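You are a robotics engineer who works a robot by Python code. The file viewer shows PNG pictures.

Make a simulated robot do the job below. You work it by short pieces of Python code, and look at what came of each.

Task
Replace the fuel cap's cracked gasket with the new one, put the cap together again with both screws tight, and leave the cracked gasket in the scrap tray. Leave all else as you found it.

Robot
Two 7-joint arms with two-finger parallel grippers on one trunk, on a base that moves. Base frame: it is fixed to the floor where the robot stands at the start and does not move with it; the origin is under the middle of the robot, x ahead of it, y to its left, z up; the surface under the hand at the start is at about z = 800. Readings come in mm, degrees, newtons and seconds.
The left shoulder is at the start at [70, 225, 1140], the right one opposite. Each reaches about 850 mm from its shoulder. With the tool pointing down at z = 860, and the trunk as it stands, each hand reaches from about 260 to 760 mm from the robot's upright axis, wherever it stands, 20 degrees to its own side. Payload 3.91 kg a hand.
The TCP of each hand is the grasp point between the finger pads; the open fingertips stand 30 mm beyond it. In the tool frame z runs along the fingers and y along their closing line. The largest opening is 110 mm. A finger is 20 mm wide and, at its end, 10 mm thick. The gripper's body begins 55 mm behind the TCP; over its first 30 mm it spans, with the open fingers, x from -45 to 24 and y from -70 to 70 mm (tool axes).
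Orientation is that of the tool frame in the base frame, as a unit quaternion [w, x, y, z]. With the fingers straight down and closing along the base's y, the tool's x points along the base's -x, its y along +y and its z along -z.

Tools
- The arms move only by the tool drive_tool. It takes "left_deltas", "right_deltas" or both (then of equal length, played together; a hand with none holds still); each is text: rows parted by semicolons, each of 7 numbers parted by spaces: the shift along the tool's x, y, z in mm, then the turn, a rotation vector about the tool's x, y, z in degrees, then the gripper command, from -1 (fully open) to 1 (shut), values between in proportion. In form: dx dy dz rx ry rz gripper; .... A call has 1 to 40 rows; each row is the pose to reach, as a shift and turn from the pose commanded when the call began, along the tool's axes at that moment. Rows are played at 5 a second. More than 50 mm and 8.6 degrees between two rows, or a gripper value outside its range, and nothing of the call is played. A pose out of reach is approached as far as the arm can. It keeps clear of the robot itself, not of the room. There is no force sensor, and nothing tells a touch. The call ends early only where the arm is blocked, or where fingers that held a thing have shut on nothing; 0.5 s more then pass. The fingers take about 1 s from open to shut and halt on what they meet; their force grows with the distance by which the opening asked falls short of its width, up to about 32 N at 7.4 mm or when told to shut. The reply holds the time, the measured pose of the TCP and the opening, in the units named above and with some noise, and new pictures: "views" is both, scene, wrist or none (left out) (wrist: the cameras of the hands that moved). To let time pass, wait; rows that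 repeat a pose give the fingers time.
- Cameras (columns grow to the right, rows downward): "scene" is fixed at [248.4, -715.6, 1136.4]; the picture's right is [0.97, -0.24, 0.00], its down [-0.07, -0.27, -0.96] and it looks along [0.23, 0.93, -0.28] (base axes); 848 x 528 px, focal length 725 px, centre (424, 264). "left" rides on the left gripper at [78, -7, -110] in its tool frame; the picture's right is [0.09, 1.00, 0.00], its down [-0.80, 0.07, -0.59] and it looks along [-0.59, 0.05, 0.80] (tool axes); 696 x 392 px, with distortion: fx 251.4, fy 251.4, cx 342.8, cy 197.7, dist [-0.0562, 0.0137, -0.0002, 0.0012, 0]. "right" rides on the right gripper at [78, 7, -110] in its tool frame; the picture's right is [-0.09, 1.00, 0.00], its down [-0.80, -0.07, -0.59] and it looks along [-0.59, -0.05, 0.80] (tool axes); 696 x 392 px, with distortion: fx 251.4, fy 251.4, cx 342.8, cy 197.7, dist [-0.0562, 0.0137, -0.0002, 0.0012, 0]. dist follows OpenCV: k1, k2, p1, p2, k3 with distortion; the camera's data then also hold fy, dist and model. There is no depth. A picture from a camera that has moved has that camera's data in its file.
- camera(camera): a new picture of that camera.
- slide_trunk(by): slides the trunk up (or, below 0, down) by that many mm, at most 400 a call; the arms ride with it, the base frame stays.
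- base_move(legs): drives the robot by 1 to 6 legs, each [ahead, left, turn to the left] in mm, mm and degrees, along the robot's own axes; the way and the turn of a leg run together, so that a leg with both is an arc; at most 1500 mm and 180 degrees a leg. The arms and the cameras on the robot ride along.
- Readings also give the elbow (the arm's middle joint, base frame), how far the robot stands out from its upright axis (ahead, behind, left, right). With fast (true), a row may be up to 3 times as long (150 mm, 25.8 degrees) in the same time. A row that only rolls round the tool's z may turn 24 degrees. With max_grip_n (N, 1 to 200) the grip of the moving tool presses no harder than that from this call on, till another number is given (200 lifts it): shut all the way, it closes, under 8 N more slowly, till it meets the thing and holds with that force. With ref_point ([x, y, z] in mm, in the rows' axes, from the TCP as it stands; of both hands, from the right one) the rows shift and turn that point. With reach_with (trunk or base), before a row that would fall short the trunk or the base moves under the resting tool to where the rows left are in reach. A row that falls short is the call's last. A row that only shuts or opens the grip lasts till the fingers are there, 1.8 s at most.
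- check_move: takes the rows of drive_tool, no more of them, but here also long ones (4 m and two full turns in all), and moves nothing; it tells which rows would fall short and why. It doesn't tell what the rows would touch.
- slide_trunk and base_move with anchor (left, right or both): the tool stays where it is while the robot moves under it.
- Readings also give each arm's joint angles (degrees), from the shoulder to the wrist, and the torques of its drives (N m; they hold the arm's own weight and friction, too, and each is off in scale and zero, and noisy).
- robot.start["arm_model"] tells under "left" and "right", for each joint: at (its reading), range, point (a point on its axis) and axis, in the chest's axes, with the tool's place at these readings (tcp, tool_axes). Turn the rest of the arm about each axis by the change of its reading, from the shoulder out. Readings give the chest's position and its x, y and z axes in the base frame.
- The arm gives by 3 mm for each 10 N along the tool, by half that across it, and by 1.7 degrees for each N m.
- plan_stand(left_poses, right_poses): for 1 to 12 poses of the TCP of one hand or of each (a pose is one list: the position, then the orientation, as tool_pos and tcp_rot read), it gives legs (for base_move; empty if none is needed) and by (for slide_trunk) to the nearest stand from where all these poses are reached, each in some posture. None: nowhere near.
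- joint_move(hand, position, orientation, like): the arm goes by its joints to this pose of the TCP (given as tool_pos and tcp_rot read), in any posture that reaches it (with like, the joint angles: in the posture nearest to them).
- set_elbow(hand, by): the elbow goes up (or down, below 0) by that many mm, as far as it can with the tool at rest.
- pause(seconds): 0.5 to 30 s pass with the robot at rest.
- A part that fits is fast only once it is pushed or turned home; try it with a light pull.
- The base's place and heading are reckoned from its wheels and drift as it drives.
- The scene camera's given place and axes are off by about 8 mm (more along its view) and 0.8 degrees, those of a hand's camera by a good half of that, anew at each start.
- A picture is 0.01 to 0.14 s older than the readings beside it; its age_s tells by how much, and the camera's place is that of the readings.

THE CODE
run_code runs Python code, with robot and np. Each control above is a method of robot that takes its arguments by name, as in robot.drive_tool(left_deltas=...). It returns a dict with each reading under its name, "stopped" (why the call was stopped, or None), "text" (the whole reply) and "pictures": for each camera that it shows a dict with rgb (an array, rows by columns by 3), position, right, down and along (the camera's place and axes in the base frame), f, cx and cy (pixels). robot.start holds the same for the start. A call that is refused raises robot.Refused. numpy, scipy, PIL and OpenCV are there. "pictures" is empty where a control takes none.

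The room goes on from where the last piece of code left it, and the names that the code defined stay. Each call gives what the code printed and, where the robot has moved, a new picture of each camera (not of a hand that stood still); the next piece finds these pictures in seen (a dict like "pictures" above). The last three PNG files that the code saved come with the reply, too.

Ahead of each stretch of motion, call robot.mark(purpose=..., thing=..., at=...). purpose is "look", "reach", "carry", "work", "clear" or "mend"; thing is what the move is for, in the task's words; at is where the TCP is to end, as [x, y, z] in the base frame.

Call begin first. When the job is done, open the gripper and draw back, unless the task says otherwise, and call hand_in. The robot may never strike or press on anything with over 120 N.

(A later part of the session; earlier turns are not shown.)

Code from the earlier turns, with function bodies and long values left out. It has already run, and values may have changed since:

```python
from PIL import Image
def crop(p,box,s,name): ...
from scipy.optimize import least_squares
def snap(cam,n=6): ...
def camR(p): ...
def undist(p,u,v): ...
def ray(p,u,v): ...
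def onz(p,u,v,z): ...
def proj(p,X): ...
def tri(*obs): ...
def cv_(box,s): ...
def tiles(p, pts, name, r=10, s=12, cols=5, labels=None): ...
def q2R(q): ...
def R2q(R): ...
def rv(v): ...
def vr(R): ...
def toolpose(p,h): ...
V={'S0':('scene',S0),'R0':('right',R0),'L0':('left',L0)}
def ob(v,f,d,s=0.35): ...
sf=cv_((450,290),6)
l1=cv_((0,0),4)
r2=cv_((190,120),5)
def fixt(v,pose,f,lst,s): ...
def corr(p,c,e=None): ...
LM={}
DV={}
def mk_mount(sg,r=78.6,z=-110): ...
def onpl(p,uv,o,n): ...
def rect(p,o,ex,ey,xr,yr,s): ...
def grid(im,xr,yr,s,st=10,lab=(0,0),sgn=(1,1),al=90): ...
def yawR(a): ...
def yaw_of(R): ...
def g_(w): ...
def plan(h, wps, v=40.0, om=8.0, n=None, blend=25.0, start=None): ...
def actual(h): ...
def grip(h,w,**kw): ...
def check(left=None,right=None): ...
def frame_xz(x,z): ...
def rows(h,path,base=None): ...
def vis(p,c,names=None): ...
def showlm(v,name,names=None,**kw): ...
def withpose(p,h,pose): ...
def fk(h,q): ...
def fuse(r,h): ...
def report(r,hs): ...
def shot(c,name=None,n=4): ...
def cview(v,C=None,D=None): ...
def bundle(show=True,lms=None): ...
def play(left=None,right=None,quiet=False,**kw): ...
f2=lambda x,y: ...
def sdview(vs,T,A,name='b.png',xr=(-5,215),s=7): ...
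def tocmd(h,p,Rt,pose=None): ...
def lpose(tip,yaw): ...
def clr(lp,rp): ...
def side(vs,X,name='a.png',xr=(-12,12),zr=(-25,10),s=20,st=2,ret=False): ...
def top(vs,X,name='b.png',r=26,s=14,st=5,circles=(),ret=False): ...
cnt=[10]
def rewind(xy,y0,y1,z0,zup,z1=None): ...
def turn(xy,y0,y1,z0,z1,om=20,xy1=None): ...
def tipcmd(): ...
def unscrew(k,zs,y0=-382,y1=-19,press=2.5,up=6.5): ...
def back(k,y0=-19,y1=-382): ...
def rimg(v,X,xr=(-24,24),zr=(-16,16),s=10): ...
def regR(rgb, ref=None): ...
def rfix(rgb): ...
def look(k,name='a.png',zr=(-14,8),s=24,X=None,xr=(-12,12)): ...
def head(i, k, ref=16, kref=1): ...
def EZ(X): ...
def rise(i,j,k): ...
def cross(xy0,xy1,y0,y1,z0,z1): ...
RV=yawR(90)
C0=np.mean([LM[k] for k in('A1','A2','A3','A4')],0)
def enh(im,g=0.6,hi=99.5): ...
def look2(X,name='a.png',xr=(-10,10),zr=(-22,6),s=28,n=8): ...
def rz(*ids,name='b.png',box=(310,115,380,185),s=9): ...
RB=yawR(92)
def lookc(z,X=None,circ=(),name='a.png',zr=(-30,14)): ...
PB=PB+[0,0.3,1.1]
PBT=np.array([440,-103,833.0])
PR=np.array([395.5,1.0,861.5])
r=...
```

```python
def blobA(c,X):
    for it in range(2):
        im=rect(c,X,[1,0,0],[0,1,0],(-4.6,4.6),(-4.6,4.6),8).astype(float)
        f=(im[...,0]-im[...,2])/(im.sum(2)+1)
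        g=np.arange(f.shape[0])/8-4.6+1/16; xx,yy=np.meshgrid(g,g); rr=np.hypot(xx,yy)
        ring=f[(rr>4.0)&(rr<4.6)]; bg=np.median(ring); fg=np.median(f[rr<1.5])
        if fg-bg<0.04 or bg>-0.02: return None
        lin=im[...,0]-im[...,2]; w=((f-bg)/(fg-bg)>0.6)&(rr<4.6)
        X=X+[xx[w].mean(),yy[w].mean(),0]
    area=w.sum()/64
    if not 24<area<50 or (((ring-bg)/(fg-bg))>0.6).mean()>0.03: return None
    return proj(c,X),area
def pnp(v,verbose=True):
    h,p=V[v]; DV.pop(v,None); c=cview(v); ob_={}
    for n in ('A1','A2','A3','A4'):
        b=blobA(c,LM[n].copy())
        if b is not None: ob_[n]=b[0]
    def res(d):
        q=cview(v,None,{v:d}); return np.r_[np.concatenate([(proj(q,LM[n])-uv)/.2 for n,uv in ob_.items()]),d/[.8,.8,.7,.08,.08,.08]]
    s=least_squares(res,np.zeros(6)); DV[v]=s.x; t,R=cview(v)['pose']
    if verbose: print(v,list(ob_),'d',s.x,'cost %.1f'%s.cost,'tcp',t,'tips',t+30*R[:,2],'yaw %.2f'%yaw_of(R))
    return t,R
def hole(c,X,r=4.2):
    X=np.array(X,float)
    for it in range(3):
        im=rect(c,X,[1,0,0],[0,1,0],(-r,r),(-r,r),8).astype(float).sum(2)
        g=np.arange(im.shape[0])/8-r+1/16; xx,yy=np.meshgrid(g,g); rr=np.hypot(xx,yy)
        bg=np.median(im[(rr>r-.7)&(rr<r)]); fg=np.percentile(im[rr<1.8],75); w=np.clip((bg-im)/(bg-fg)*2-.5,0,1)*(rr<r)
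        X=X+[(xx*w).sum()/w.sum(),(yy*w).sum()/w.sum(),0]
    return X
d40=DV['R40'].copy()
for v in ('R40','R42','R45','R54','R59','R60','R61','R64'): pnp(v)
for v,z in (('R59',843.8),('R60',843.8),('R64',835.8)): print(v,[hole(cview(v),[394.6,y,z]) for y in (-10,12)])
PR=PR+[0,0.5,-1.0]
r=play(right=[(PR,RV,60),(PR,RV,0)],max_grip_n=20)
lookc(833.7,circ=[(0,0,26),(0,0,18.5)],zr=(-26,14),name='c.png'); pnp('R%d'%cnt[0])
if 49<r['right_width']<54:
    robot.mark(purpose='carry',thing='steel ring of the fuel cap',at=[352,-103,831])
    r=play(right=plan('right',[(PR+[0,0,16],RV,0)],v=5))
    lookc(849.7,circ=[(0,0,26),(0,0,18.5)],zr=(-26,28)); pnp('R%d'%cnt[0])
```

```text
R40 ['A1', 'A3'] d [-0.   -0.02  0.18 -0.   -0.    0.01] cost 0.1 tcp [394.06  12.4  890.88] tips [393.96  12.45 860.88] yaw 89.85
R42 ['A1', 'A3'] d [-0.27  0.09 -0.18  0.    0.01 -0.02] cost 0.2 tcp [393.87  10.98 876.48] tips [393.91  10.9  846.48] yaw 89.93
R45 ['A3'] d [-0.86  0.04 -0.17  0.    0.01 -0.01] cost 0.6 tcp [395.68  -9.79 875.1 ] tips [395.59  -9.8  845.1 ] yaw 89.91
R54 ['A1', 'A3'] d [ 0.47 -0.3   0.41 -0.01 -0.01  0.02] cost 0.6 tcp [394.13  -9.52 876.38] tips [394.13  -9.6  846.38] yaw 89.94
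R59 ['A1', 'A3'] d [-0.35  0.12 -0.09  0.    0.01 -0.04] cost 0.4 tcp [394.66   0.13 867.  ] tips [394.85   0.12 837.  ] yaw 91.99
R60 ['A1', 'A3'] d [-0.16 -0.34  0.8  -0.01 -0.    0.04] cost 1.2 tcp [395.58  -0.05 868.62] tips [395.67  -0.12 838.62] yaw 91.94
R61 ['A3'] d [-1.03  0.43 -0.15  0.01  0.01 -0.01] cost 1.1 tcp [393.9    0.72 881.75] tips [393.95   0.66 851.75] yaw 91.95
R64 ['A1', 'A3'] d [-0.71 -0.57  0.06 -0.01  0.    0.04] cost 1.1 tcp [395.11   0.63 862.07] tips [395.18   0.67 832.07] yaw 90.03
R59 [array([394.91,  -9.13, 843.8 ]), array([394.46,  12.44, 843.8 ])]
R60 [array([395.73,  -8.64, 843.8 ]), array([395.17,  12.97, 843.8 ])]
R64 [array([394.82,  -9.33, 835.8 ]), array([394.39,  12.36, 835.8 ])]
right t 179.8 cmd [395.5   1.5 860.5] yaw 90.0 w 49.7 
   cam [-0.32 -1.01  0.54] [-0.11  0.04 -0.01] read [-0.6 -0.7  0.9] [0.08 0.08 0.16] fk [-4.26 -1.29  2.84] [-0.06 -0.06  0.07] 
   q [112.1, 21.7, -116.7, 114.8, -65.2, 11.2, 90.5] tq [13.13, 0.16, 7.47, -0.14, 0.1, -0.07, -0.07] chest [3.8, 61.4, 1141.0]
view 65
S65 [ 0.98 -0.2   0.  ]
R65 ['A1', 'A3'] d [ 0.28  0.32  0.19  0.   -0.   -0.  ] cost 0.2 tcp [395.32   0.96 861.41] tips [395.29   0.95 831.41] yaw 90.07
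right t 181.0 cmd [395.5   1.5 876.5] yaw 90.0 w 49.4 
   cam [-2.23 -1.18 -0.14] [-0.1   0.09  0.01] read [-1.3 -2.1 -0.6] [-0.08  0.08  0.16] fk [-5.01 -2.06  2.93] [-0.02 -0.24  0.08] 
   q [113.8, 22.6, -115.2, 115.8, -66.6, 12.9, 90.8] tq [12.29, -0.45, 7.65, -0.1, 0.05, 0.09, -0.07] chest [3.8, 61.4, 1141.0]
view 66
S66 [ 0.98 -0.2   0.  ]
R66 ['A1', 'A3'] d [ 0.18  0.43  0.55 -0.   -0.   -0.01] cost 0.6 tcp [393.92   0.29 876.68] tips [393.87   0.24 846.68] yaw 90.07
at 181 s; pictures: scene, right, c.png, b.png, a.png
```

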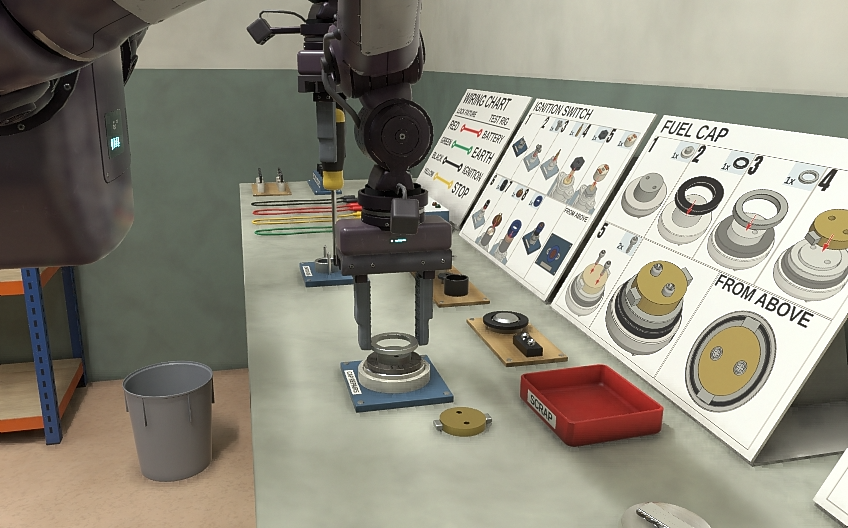

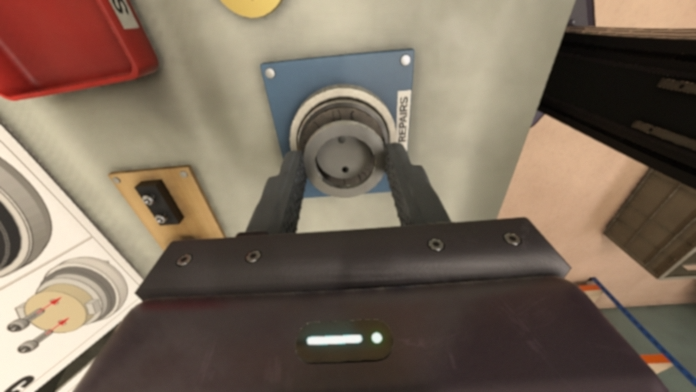

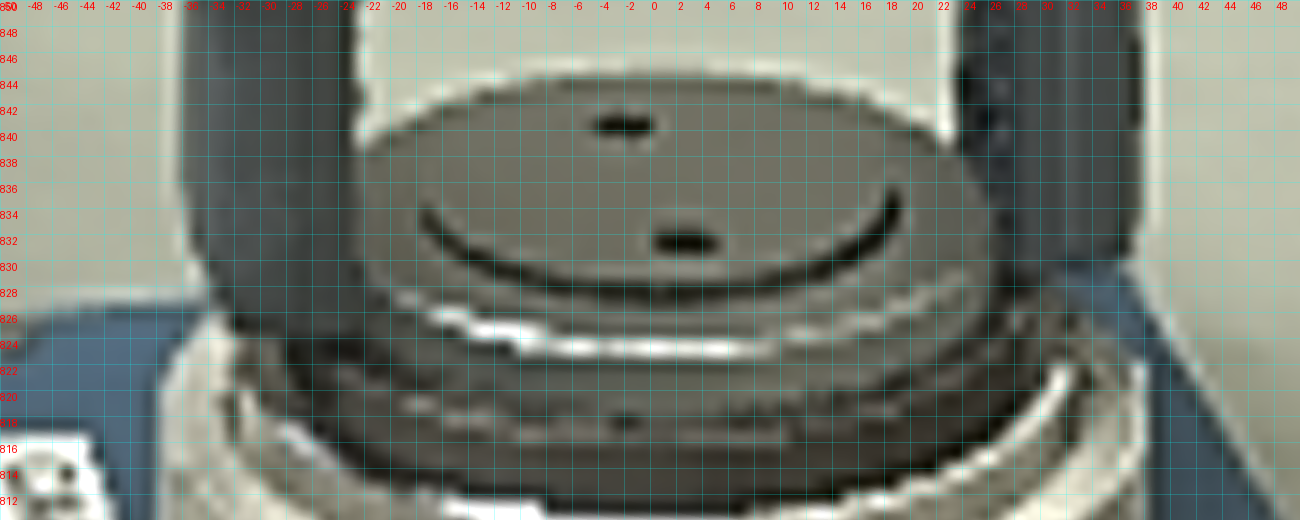

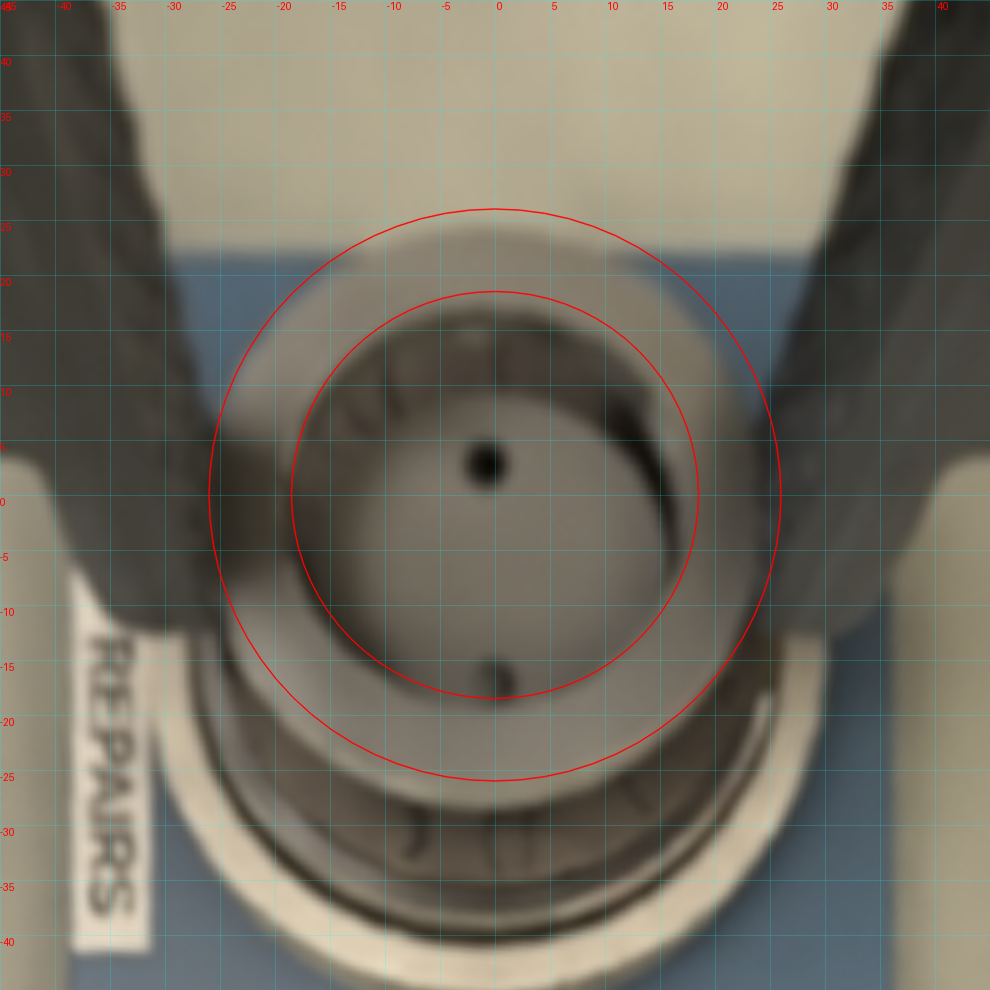

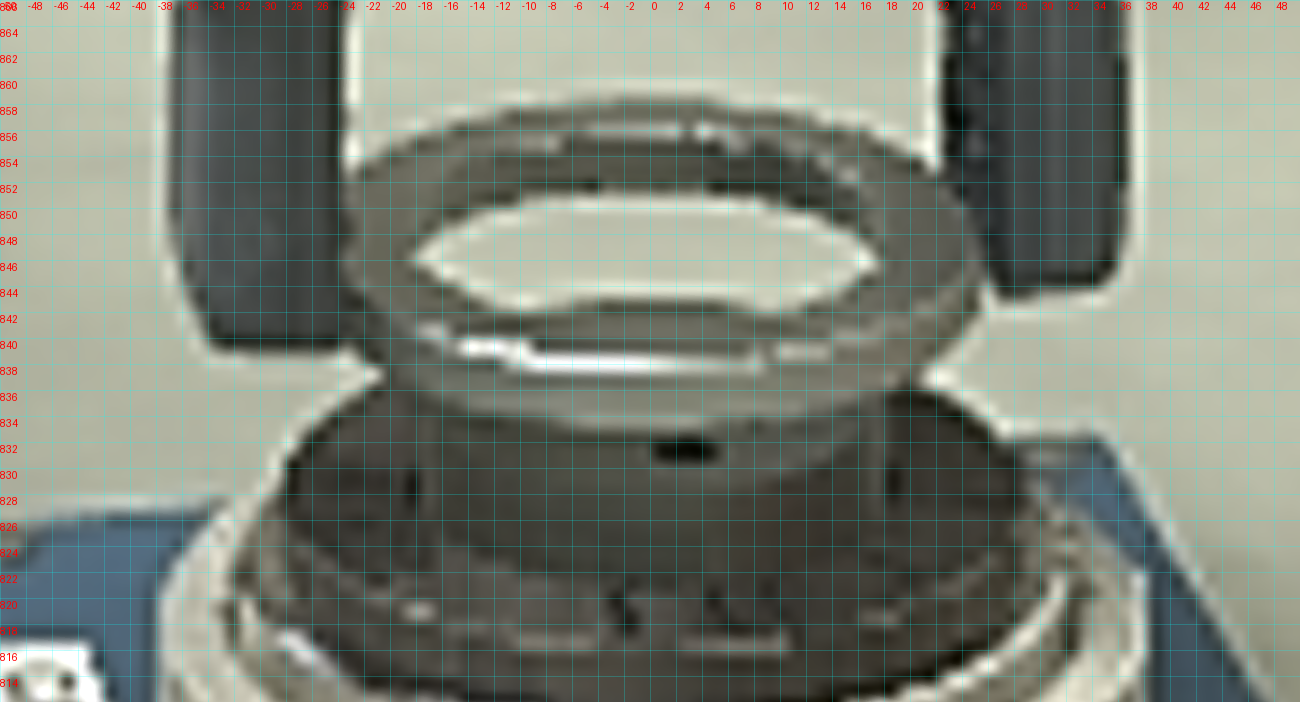

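```python
PRT=np.array([356,-103,832.0])
r=play(right=plan('right',[(PRT+[0,0,45],RV,0),(PRT+[0,0,10],RV,0)],v=22,blend=18)+[(PRT+[0,0,d],RV,0) for d in (5.5,2,0)])
lookc(804,X=PRT,circ=[(0,0,25.7),(0,0,18)],zr=(-26,14))
```

```text
right t 183.7 cmd [ 356. -103.  832.] yaw 90.0 w 49.4 
   cam [ 1.31 -1.95 -0.14] [-0.03  0.04 -0.02] read [ 0.  -1.5  1.1] [ 0.08 -0.08  0.16] fk [-2.18 -0.29  2.89] [-0.04 -0.17  0.07] 
   q [113.6, 42.3, -126.0, 128.5, -64.2, 1.7, 80.9] tq [10.45, -2.7, 6.49, 1.02, 0.17, 0.01, -0.07] chest [4.6, 63.3, 1140.5]
view 67
S67 [ 0.98 -0.18  0.  ]
at 184 s; pictures: scene, right, b.png, a.png
```

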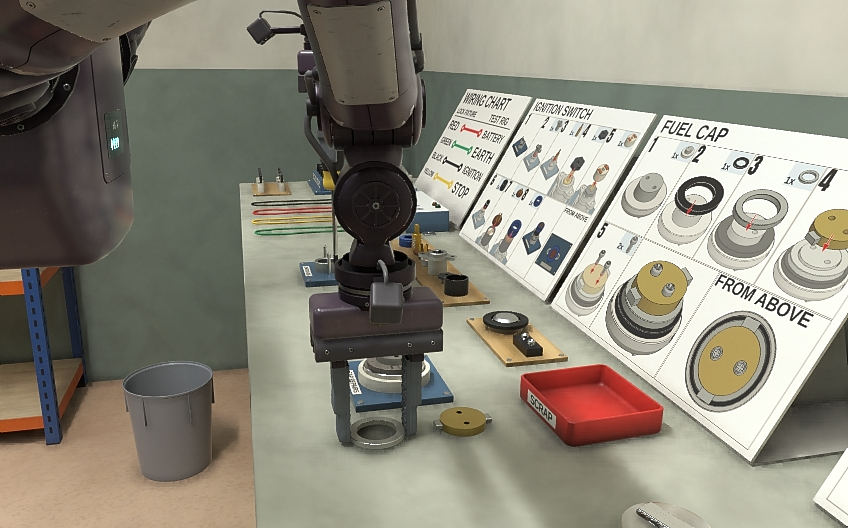

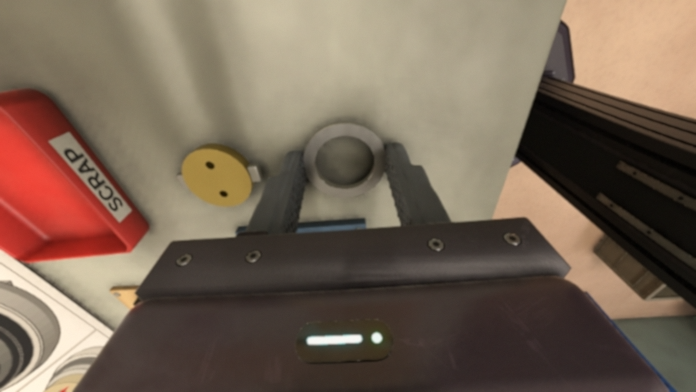

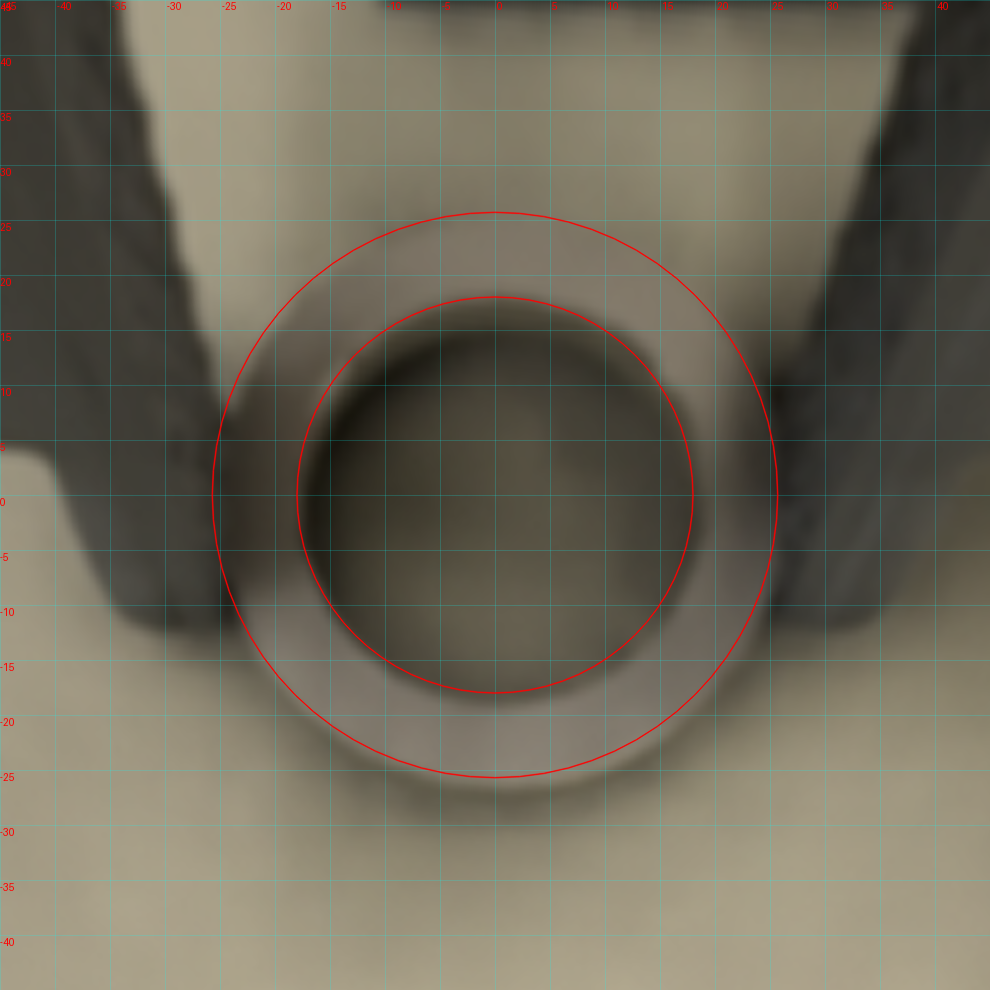

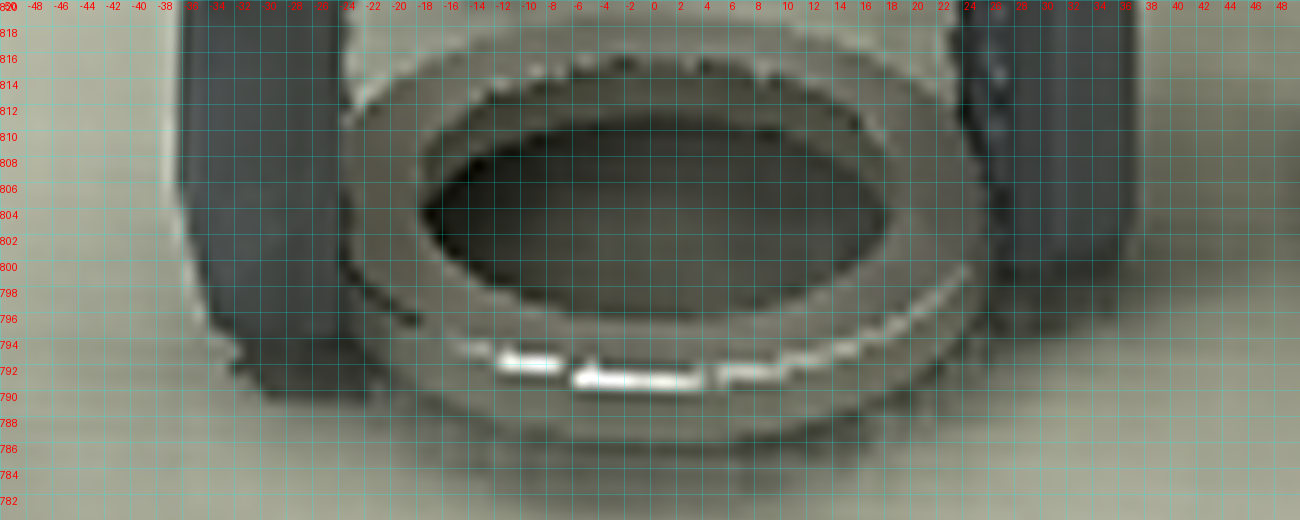

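```python
PRT=PRT+[0,0,-1]
r=play(right=[(PRT,RV,0),(PRT,RV,62)],quiet=True); shot('right','R68',6); shot('scene','S68',6); cnt[0]=68
PGk=np.array([395.3,1.6,855.3])
robot.mark(purpose='reach',thing='cracked gasket',at=PGk.tolist())
r=play(right=plan('right',[(PRT+[0,0,54],RV,64),(PGk+[0,0,30],RV,71),(PGk+[0,0,10],RV,71)],v=25,blend=16)+[(PGk+[0,0,d],RV,71) for d in (5,1.5,0)])
lookc(828.6,circ=[(0,0,29),(0,0,18.5)],zr=(-26,14)); pnp('R%d'%cnt[0])
```

```text
right t 187.6 cmd [395.3   1.6 855.3] yaw 90.0 w 70.5 
   cam [-0.34  0.03 -1.02] [-0.24 -0.07 -0.06] read [-0.1 -0.9  0.2] [-0.16 -0.16 -0.08] fk [-2.69 -0.46  2.02] [-0.26 -0.3   0.1 ] 
   q [112.1, 21.1, -117.5, 114.7, -64.5, 10.7, 90.8] tq [12.23, -0.17, 7.25, -0.29, 0.19, -0.1, -0.04] chest [5.1, 62.0, 1139.1]
view 69
S69 [ 0.98 -0.2   0.  ]
R69 ['A1', 'A3'] d [ 0.07 -0.09  0.77 -0.01 -0.    0.02] cost 0.8 tcp [395.15   1.07 855.66] tips [395.21   0.96 825.66] yaw 89.94
at 188 s; pictures: scene, right, b.png, a.png
```

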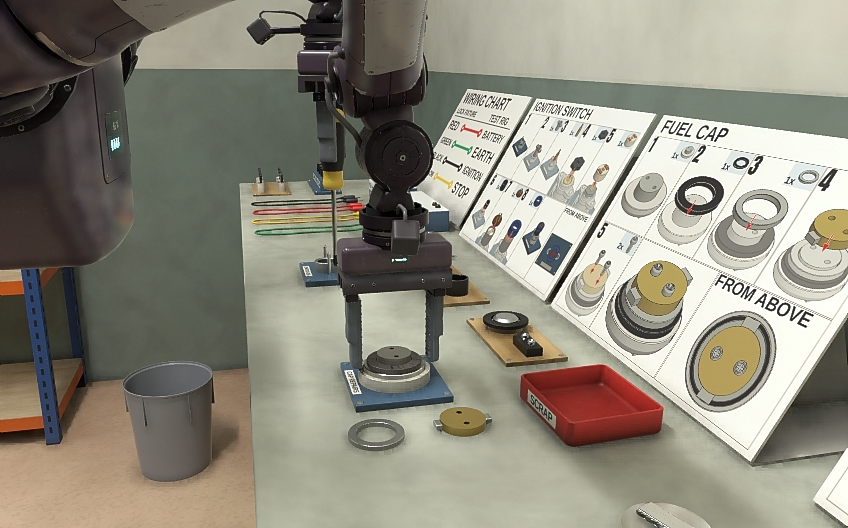

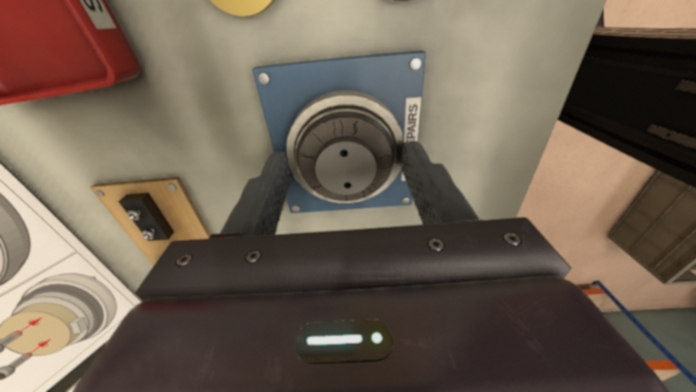

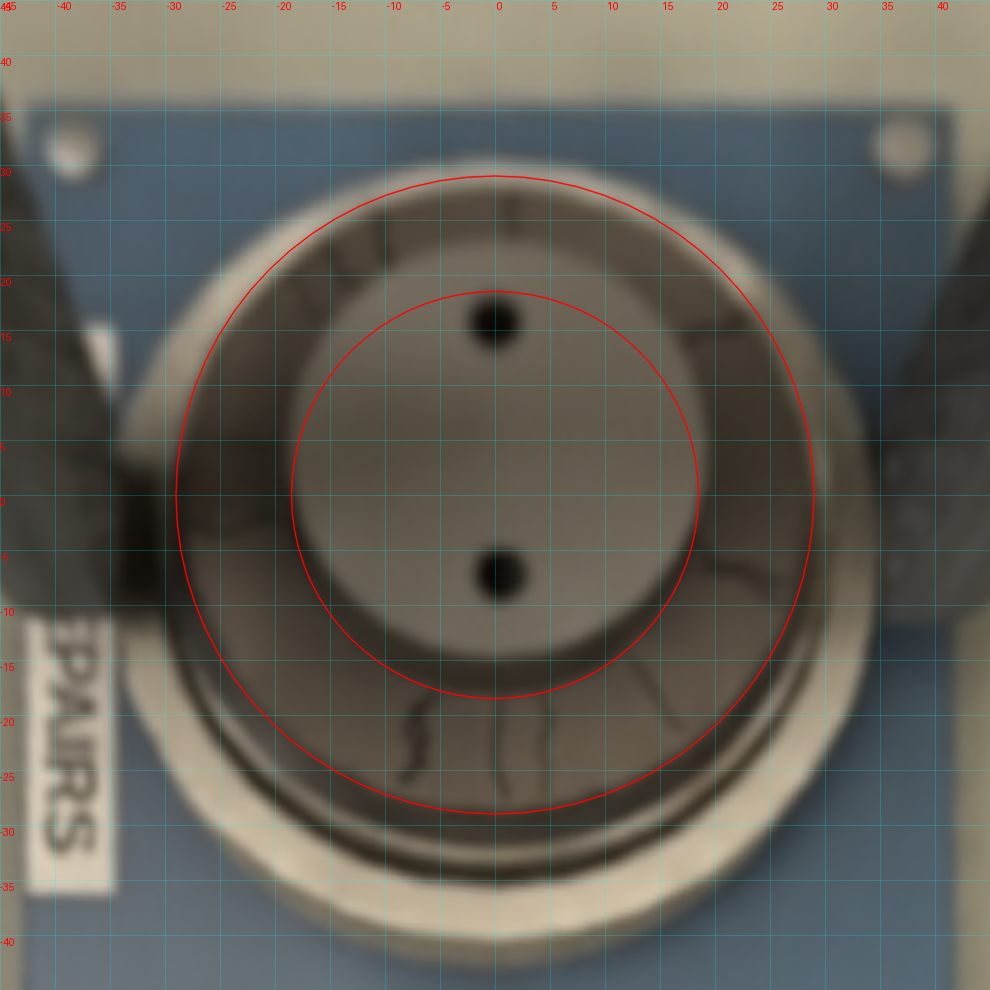

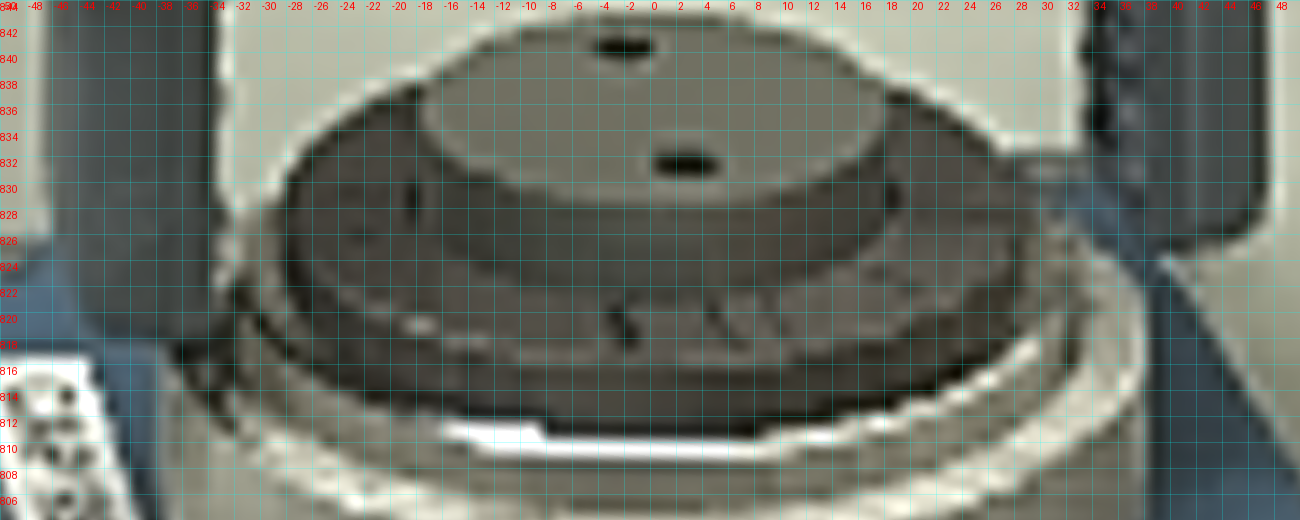

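```python
PGk=PGk+[-0.4,0,-0.2]
r=play(right=[(PGk,RV,0)],max_grip_n=20)
lookc(828.6,circ=[(0,0,29),(0,0,18.5)],zr=(-26,14),name='c.png'); pnp('R%d'%cnt[0])
PT=np.array([566,-110,836.0])
if 54<r['right_width']<60:
    robot.mark(purpose='carry',thing='cracked gasket',at=PT.tolist())
    r=play(right=plan('right',[(PGk+[0.3,0,20],RV,0)],v=5))
    lookc(848.6,circ=[(0,0,29),(0,0,18.5)],zr=(-26,32)); pnp('R%d'%cnt[0])
cS=cview('S0');cL=cview('L0')
print([tri((cS,*sf(*u)),(cL,*l1(*w)))[0] for u,w in [((432,512),(432,352)),((925,447),(570,652)),((1278,708),(272,645)),((725,798),(66,345)),((908,567),(505,590))]],tri((cS,*sf(908,567)),(cview('R0'),*r2(1228,470))))
```

```text
right t 188.7 cmd [394.9   1.6 855.1] yaw 90.0 w 55.2 
   cam [ 2.35 -1.56 -0.13] [ 0.03 -0.2  -0.15] read [ 0.4 -2.2  0. ] [-0.   -0.16  0.  ] fk [-1.57 -1.81  1.69] [ 0.01 -0.31  0.02] 
   q [112.0, 21.6, -117.6, 114.8, -64.3, 10.5, 90.5] tq [11.73, -0.07, 6.77, 0.55, 0.12, 0.05, -0.06] chest [5.1, 62.1, 1139.2]
view 70
S70 [ 0.98 -0.2   0.  ]
R70 ['A1', 'A3'] d [-0.72  0.39  0.37 -0.    0.    0.02] cost 0.8 tcp [395.55   0.11 855.4 ] tips [395.65   0.11 825.4 ] yaw 89.94
right t 190.2 cmd [395.2   1.6 875.1] yaw 90.0 w 55.6 
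   cam [ 1.04  0.48 -0.78] [-0.06 -0.03 -0.02] read [ 0.1 -1.1 -0.1] [-0.08 -0.08  0.  ] fk [-1.86 -0.25  1.68] [ 0.03 -0.4  -0.05] 
   q [114.0, 22.2, -115.6, 115.5, -66.1, 12.9, 91.0] tq [12.91, 0.08, 7.63, 0.04, 0.06, 0.11, -0.02] chest [5.1, 62.0, 1139.1]
view 71
S71 [ 0.98 -0.2   0.  ]
R71 ['A1', 'A3'] d [-0.48  0.66  0.55  0.    0.    0.02] cost 1.0 tcp [395.29   1.95 875.2 ] tips [395.32   1.91 845.2 ] yaw 90.01
[array([514.62, -58.96, 823.15]), array([609.35, -54.04, 823.41]), array([ 614.76, -158.19,  824.09]), array([ 520.29, -163.42,  823.41]), array([594.2 , -77.74, 812.66])] (array([605.62, -58.41, 803.01]), [0.3, 0.3])
at 190 s; pictures: scene, right, c.png, b.png, a.png
```

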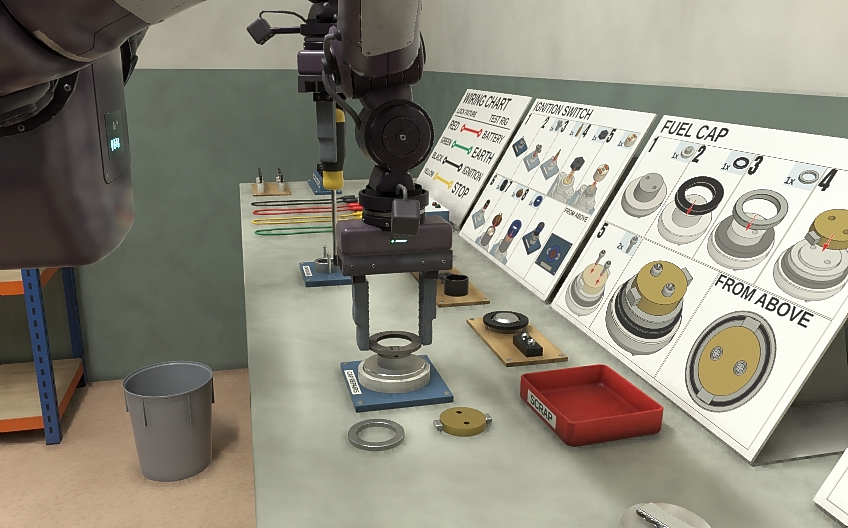

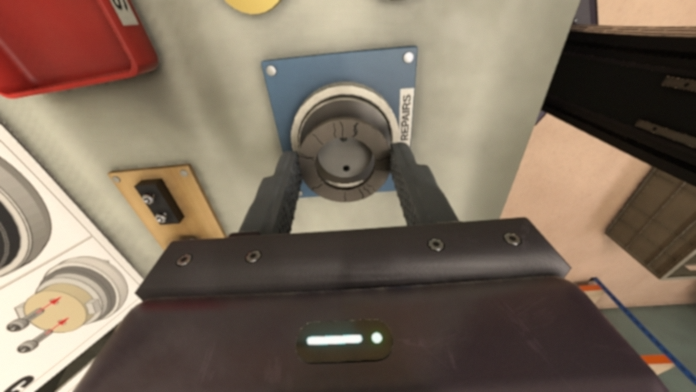

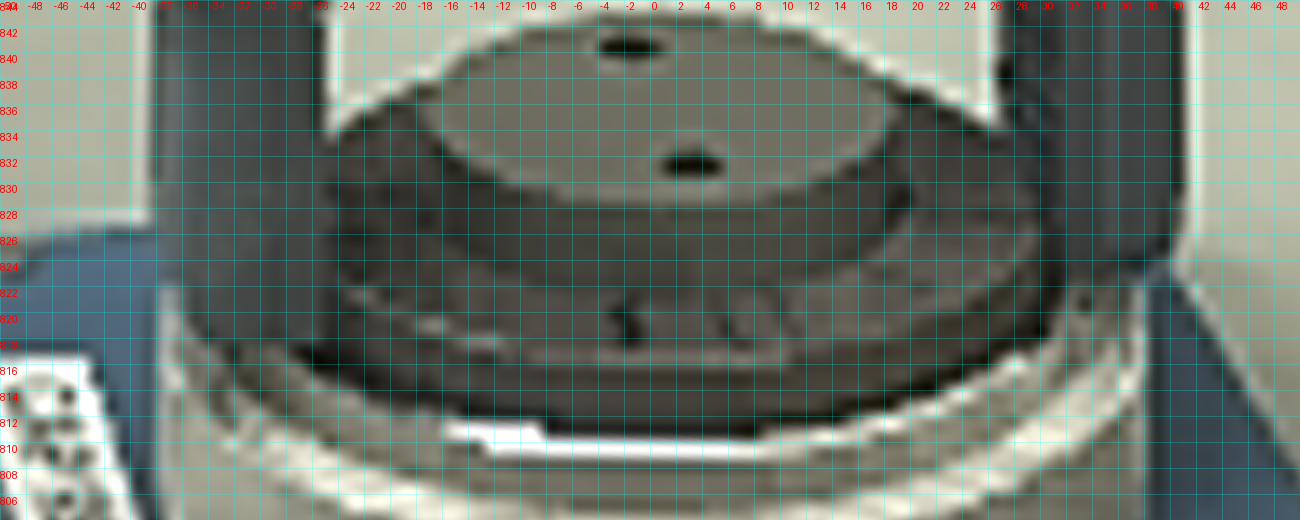

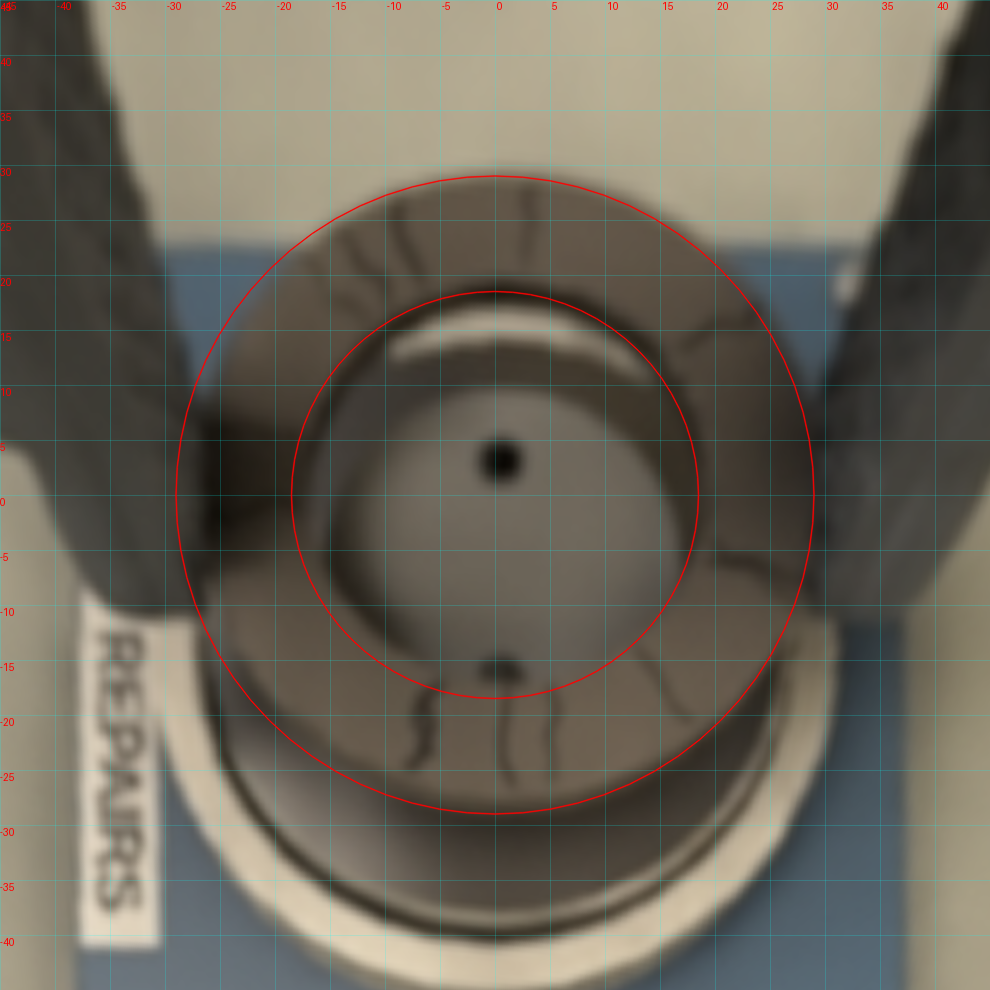

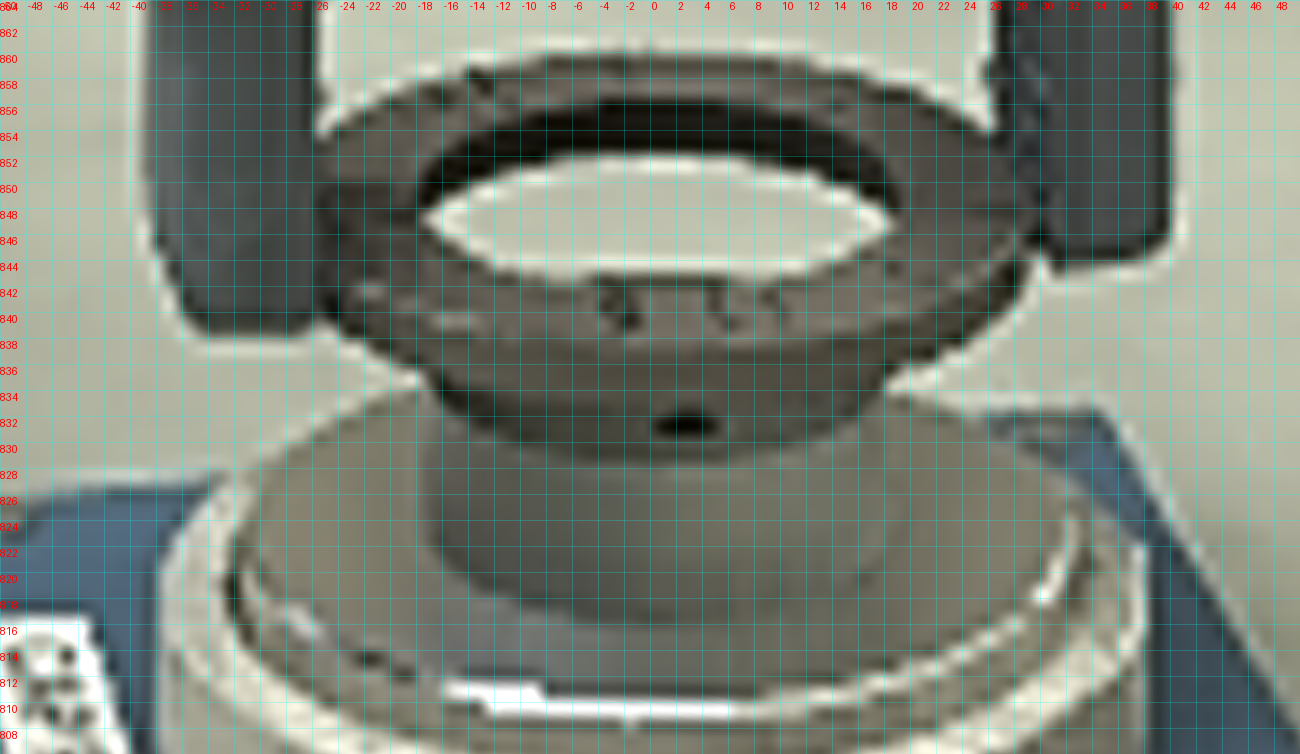

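```python
PT=np.array([565.0,-108.6,834.2]); RT=yawR(93)
r=play(right=plan('right',[(PT+[0,0,46],RT,0),(PT+[0,0,24],RT,0)],v=25,blend=14))
lookc(823.5,X=PT,zr=(-30,24)); top(['R%d'%cnt[0]],[*PT[:2],823.5],r=65,s=7,st=10)
```

```text
right t 192.8 cmd [ 565.  -108.6  858.2] yaw 93.0 w 55.6 
   cam [1.03 0.33 0.46] [-0.12 -0.35 -0.01] read [ 1.3 -1.5  2.2] [-0.07 -0.41  0.24] fk [-1.41 -1.08  3.97] [-0.05 -0.7   0.02] 
   q [109.9, 23.7, -126.4, 80.3, -64.7, 21.9, 52.7] tq [16.32, -1.11, 7.04, -1.16, 0.22, -0.1, 0.04] chest [5.1, 61.2, 1140.0]
view 72
S72 [ 0.88 -0.47  0.  ]
at 193 s; pictures: scene, right, a.png, b.png
```

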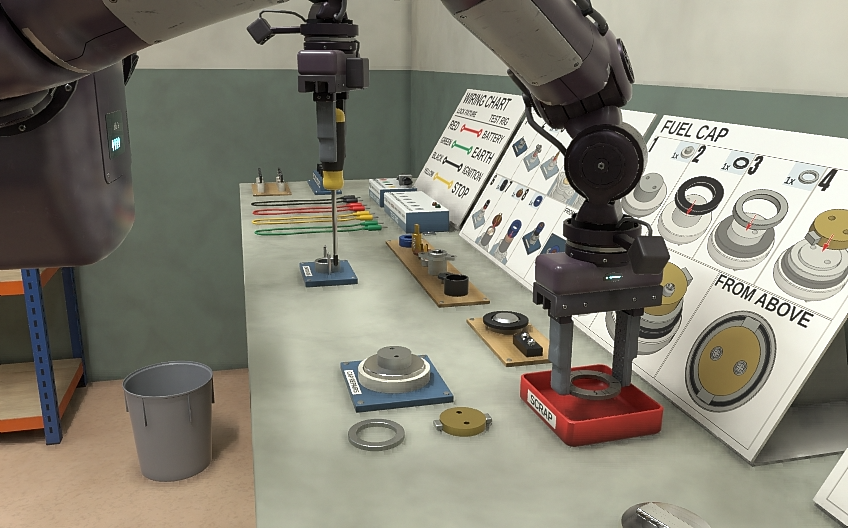

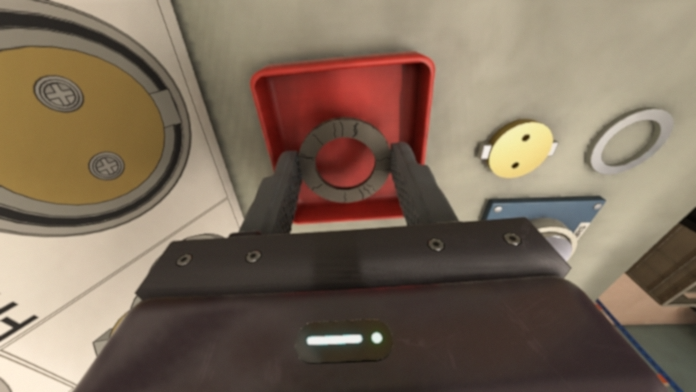

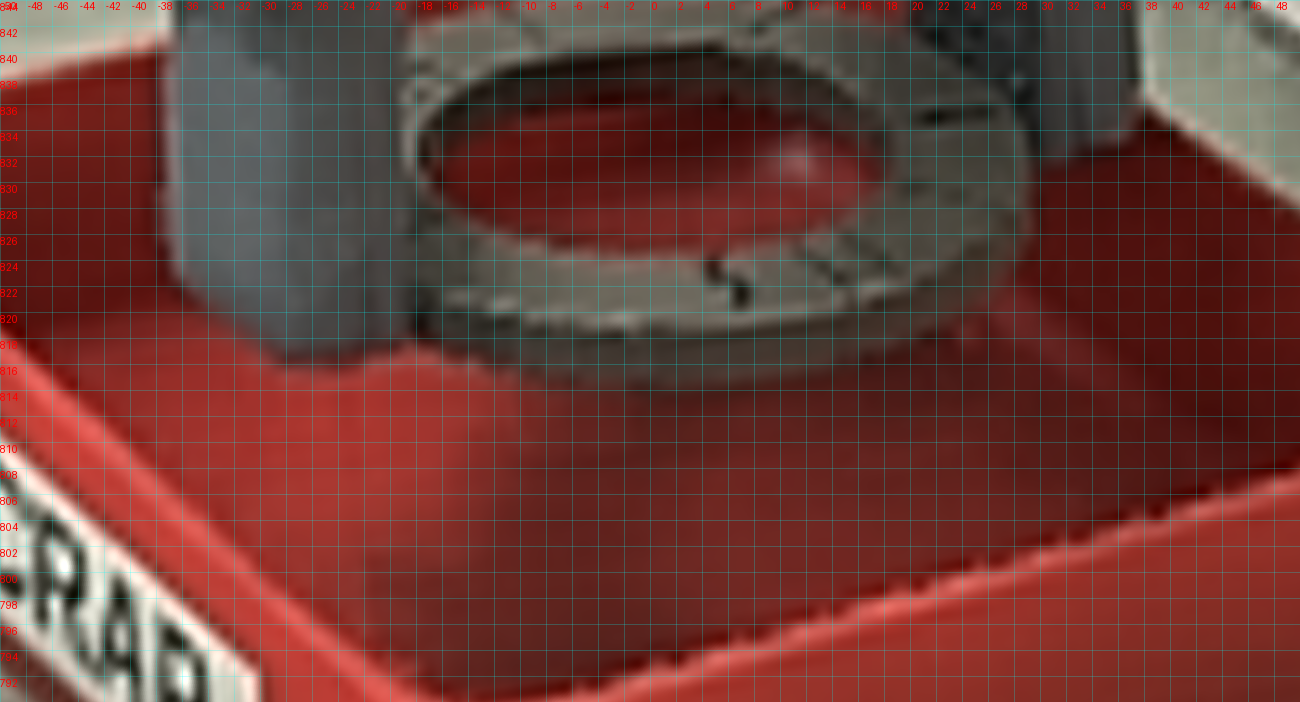

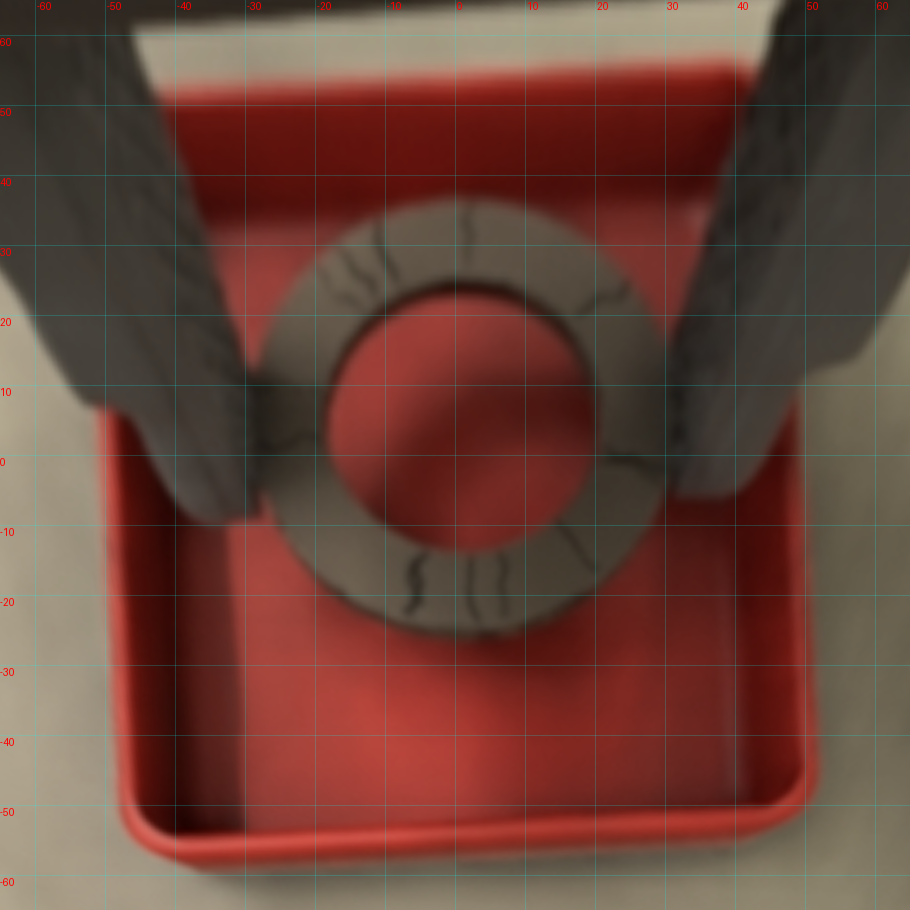

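```python
PT=PT+[-0.8,0,-0.8]
r=play(right=plan('right',[(PT,RT,0)],v=8)+[(PT,RT,63)])
PN=np.array([565.0,120.5,843.3])
p=plan('right',[(PT+[0,0,46],RT,63),(PN+[0,0,34],RV,72),(PN+[0,0,10],RV,72)],v=28,blend=14)+[(PN+[0,0,d],RV,72) for d in (5,1.5,0)]
c=check(right=p)
if 'every row' in c['text']:
    robot.mark(purpose='reach',thing='new gasket',at=PN.tolist())
    r=play(right=p)
    lookc(816.3,X=LM['PEG'],circ=[(0,0,28.7),(0,0,18.3)],zr=(-26,14))
```

```text
right t 194.4 cmd [ 564.2 -108.6  833.4] yaw 93.0 w 63.2 
   cam [ 0.3  -1.89  0.24] [-0.12 -0.27 -0.03] read [ 1.3 -0.7 -0.2] [-0.15 -0.33 -0.  ] fk [-2.15 -1.49  3.21] [-0.09 -0.46  0.08] 
   q [106.9, 23.4, -126.8, 79.4, -62.9, 20.1, 52.7] tq [16.44, -1.43, 7.33, -1.11, 0.06, 0.0, -0.04] chest [5.1, 61.1, 1140.0]
every row is in reach
right t 198.6 cmd [565.  120.5 843.3] yaw 90.0 w 71.5 
   cam [ 0.12 -0.53 -1.16] [-0.19 -0.04  0.38] read [ 0.4 -0.8 -1.6] [-0.08 -0.08  0.32] fk [-3.14  0.32  0.98] [-0.12 -0.2   0.35] 
   q [100.4, -13.3, -122.7, 50.0, -68.2, 29.7, 65.7] tq [17.23, 1.09, 5.49, -1.69, 0.15, -0.06, -0.03] chest [5.2, 63.5, 1139.5]
view 73
S73 [ 0.93 -0.36  0.  ]
at 199 s; pictures: scene, right, b.png, a.png
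```

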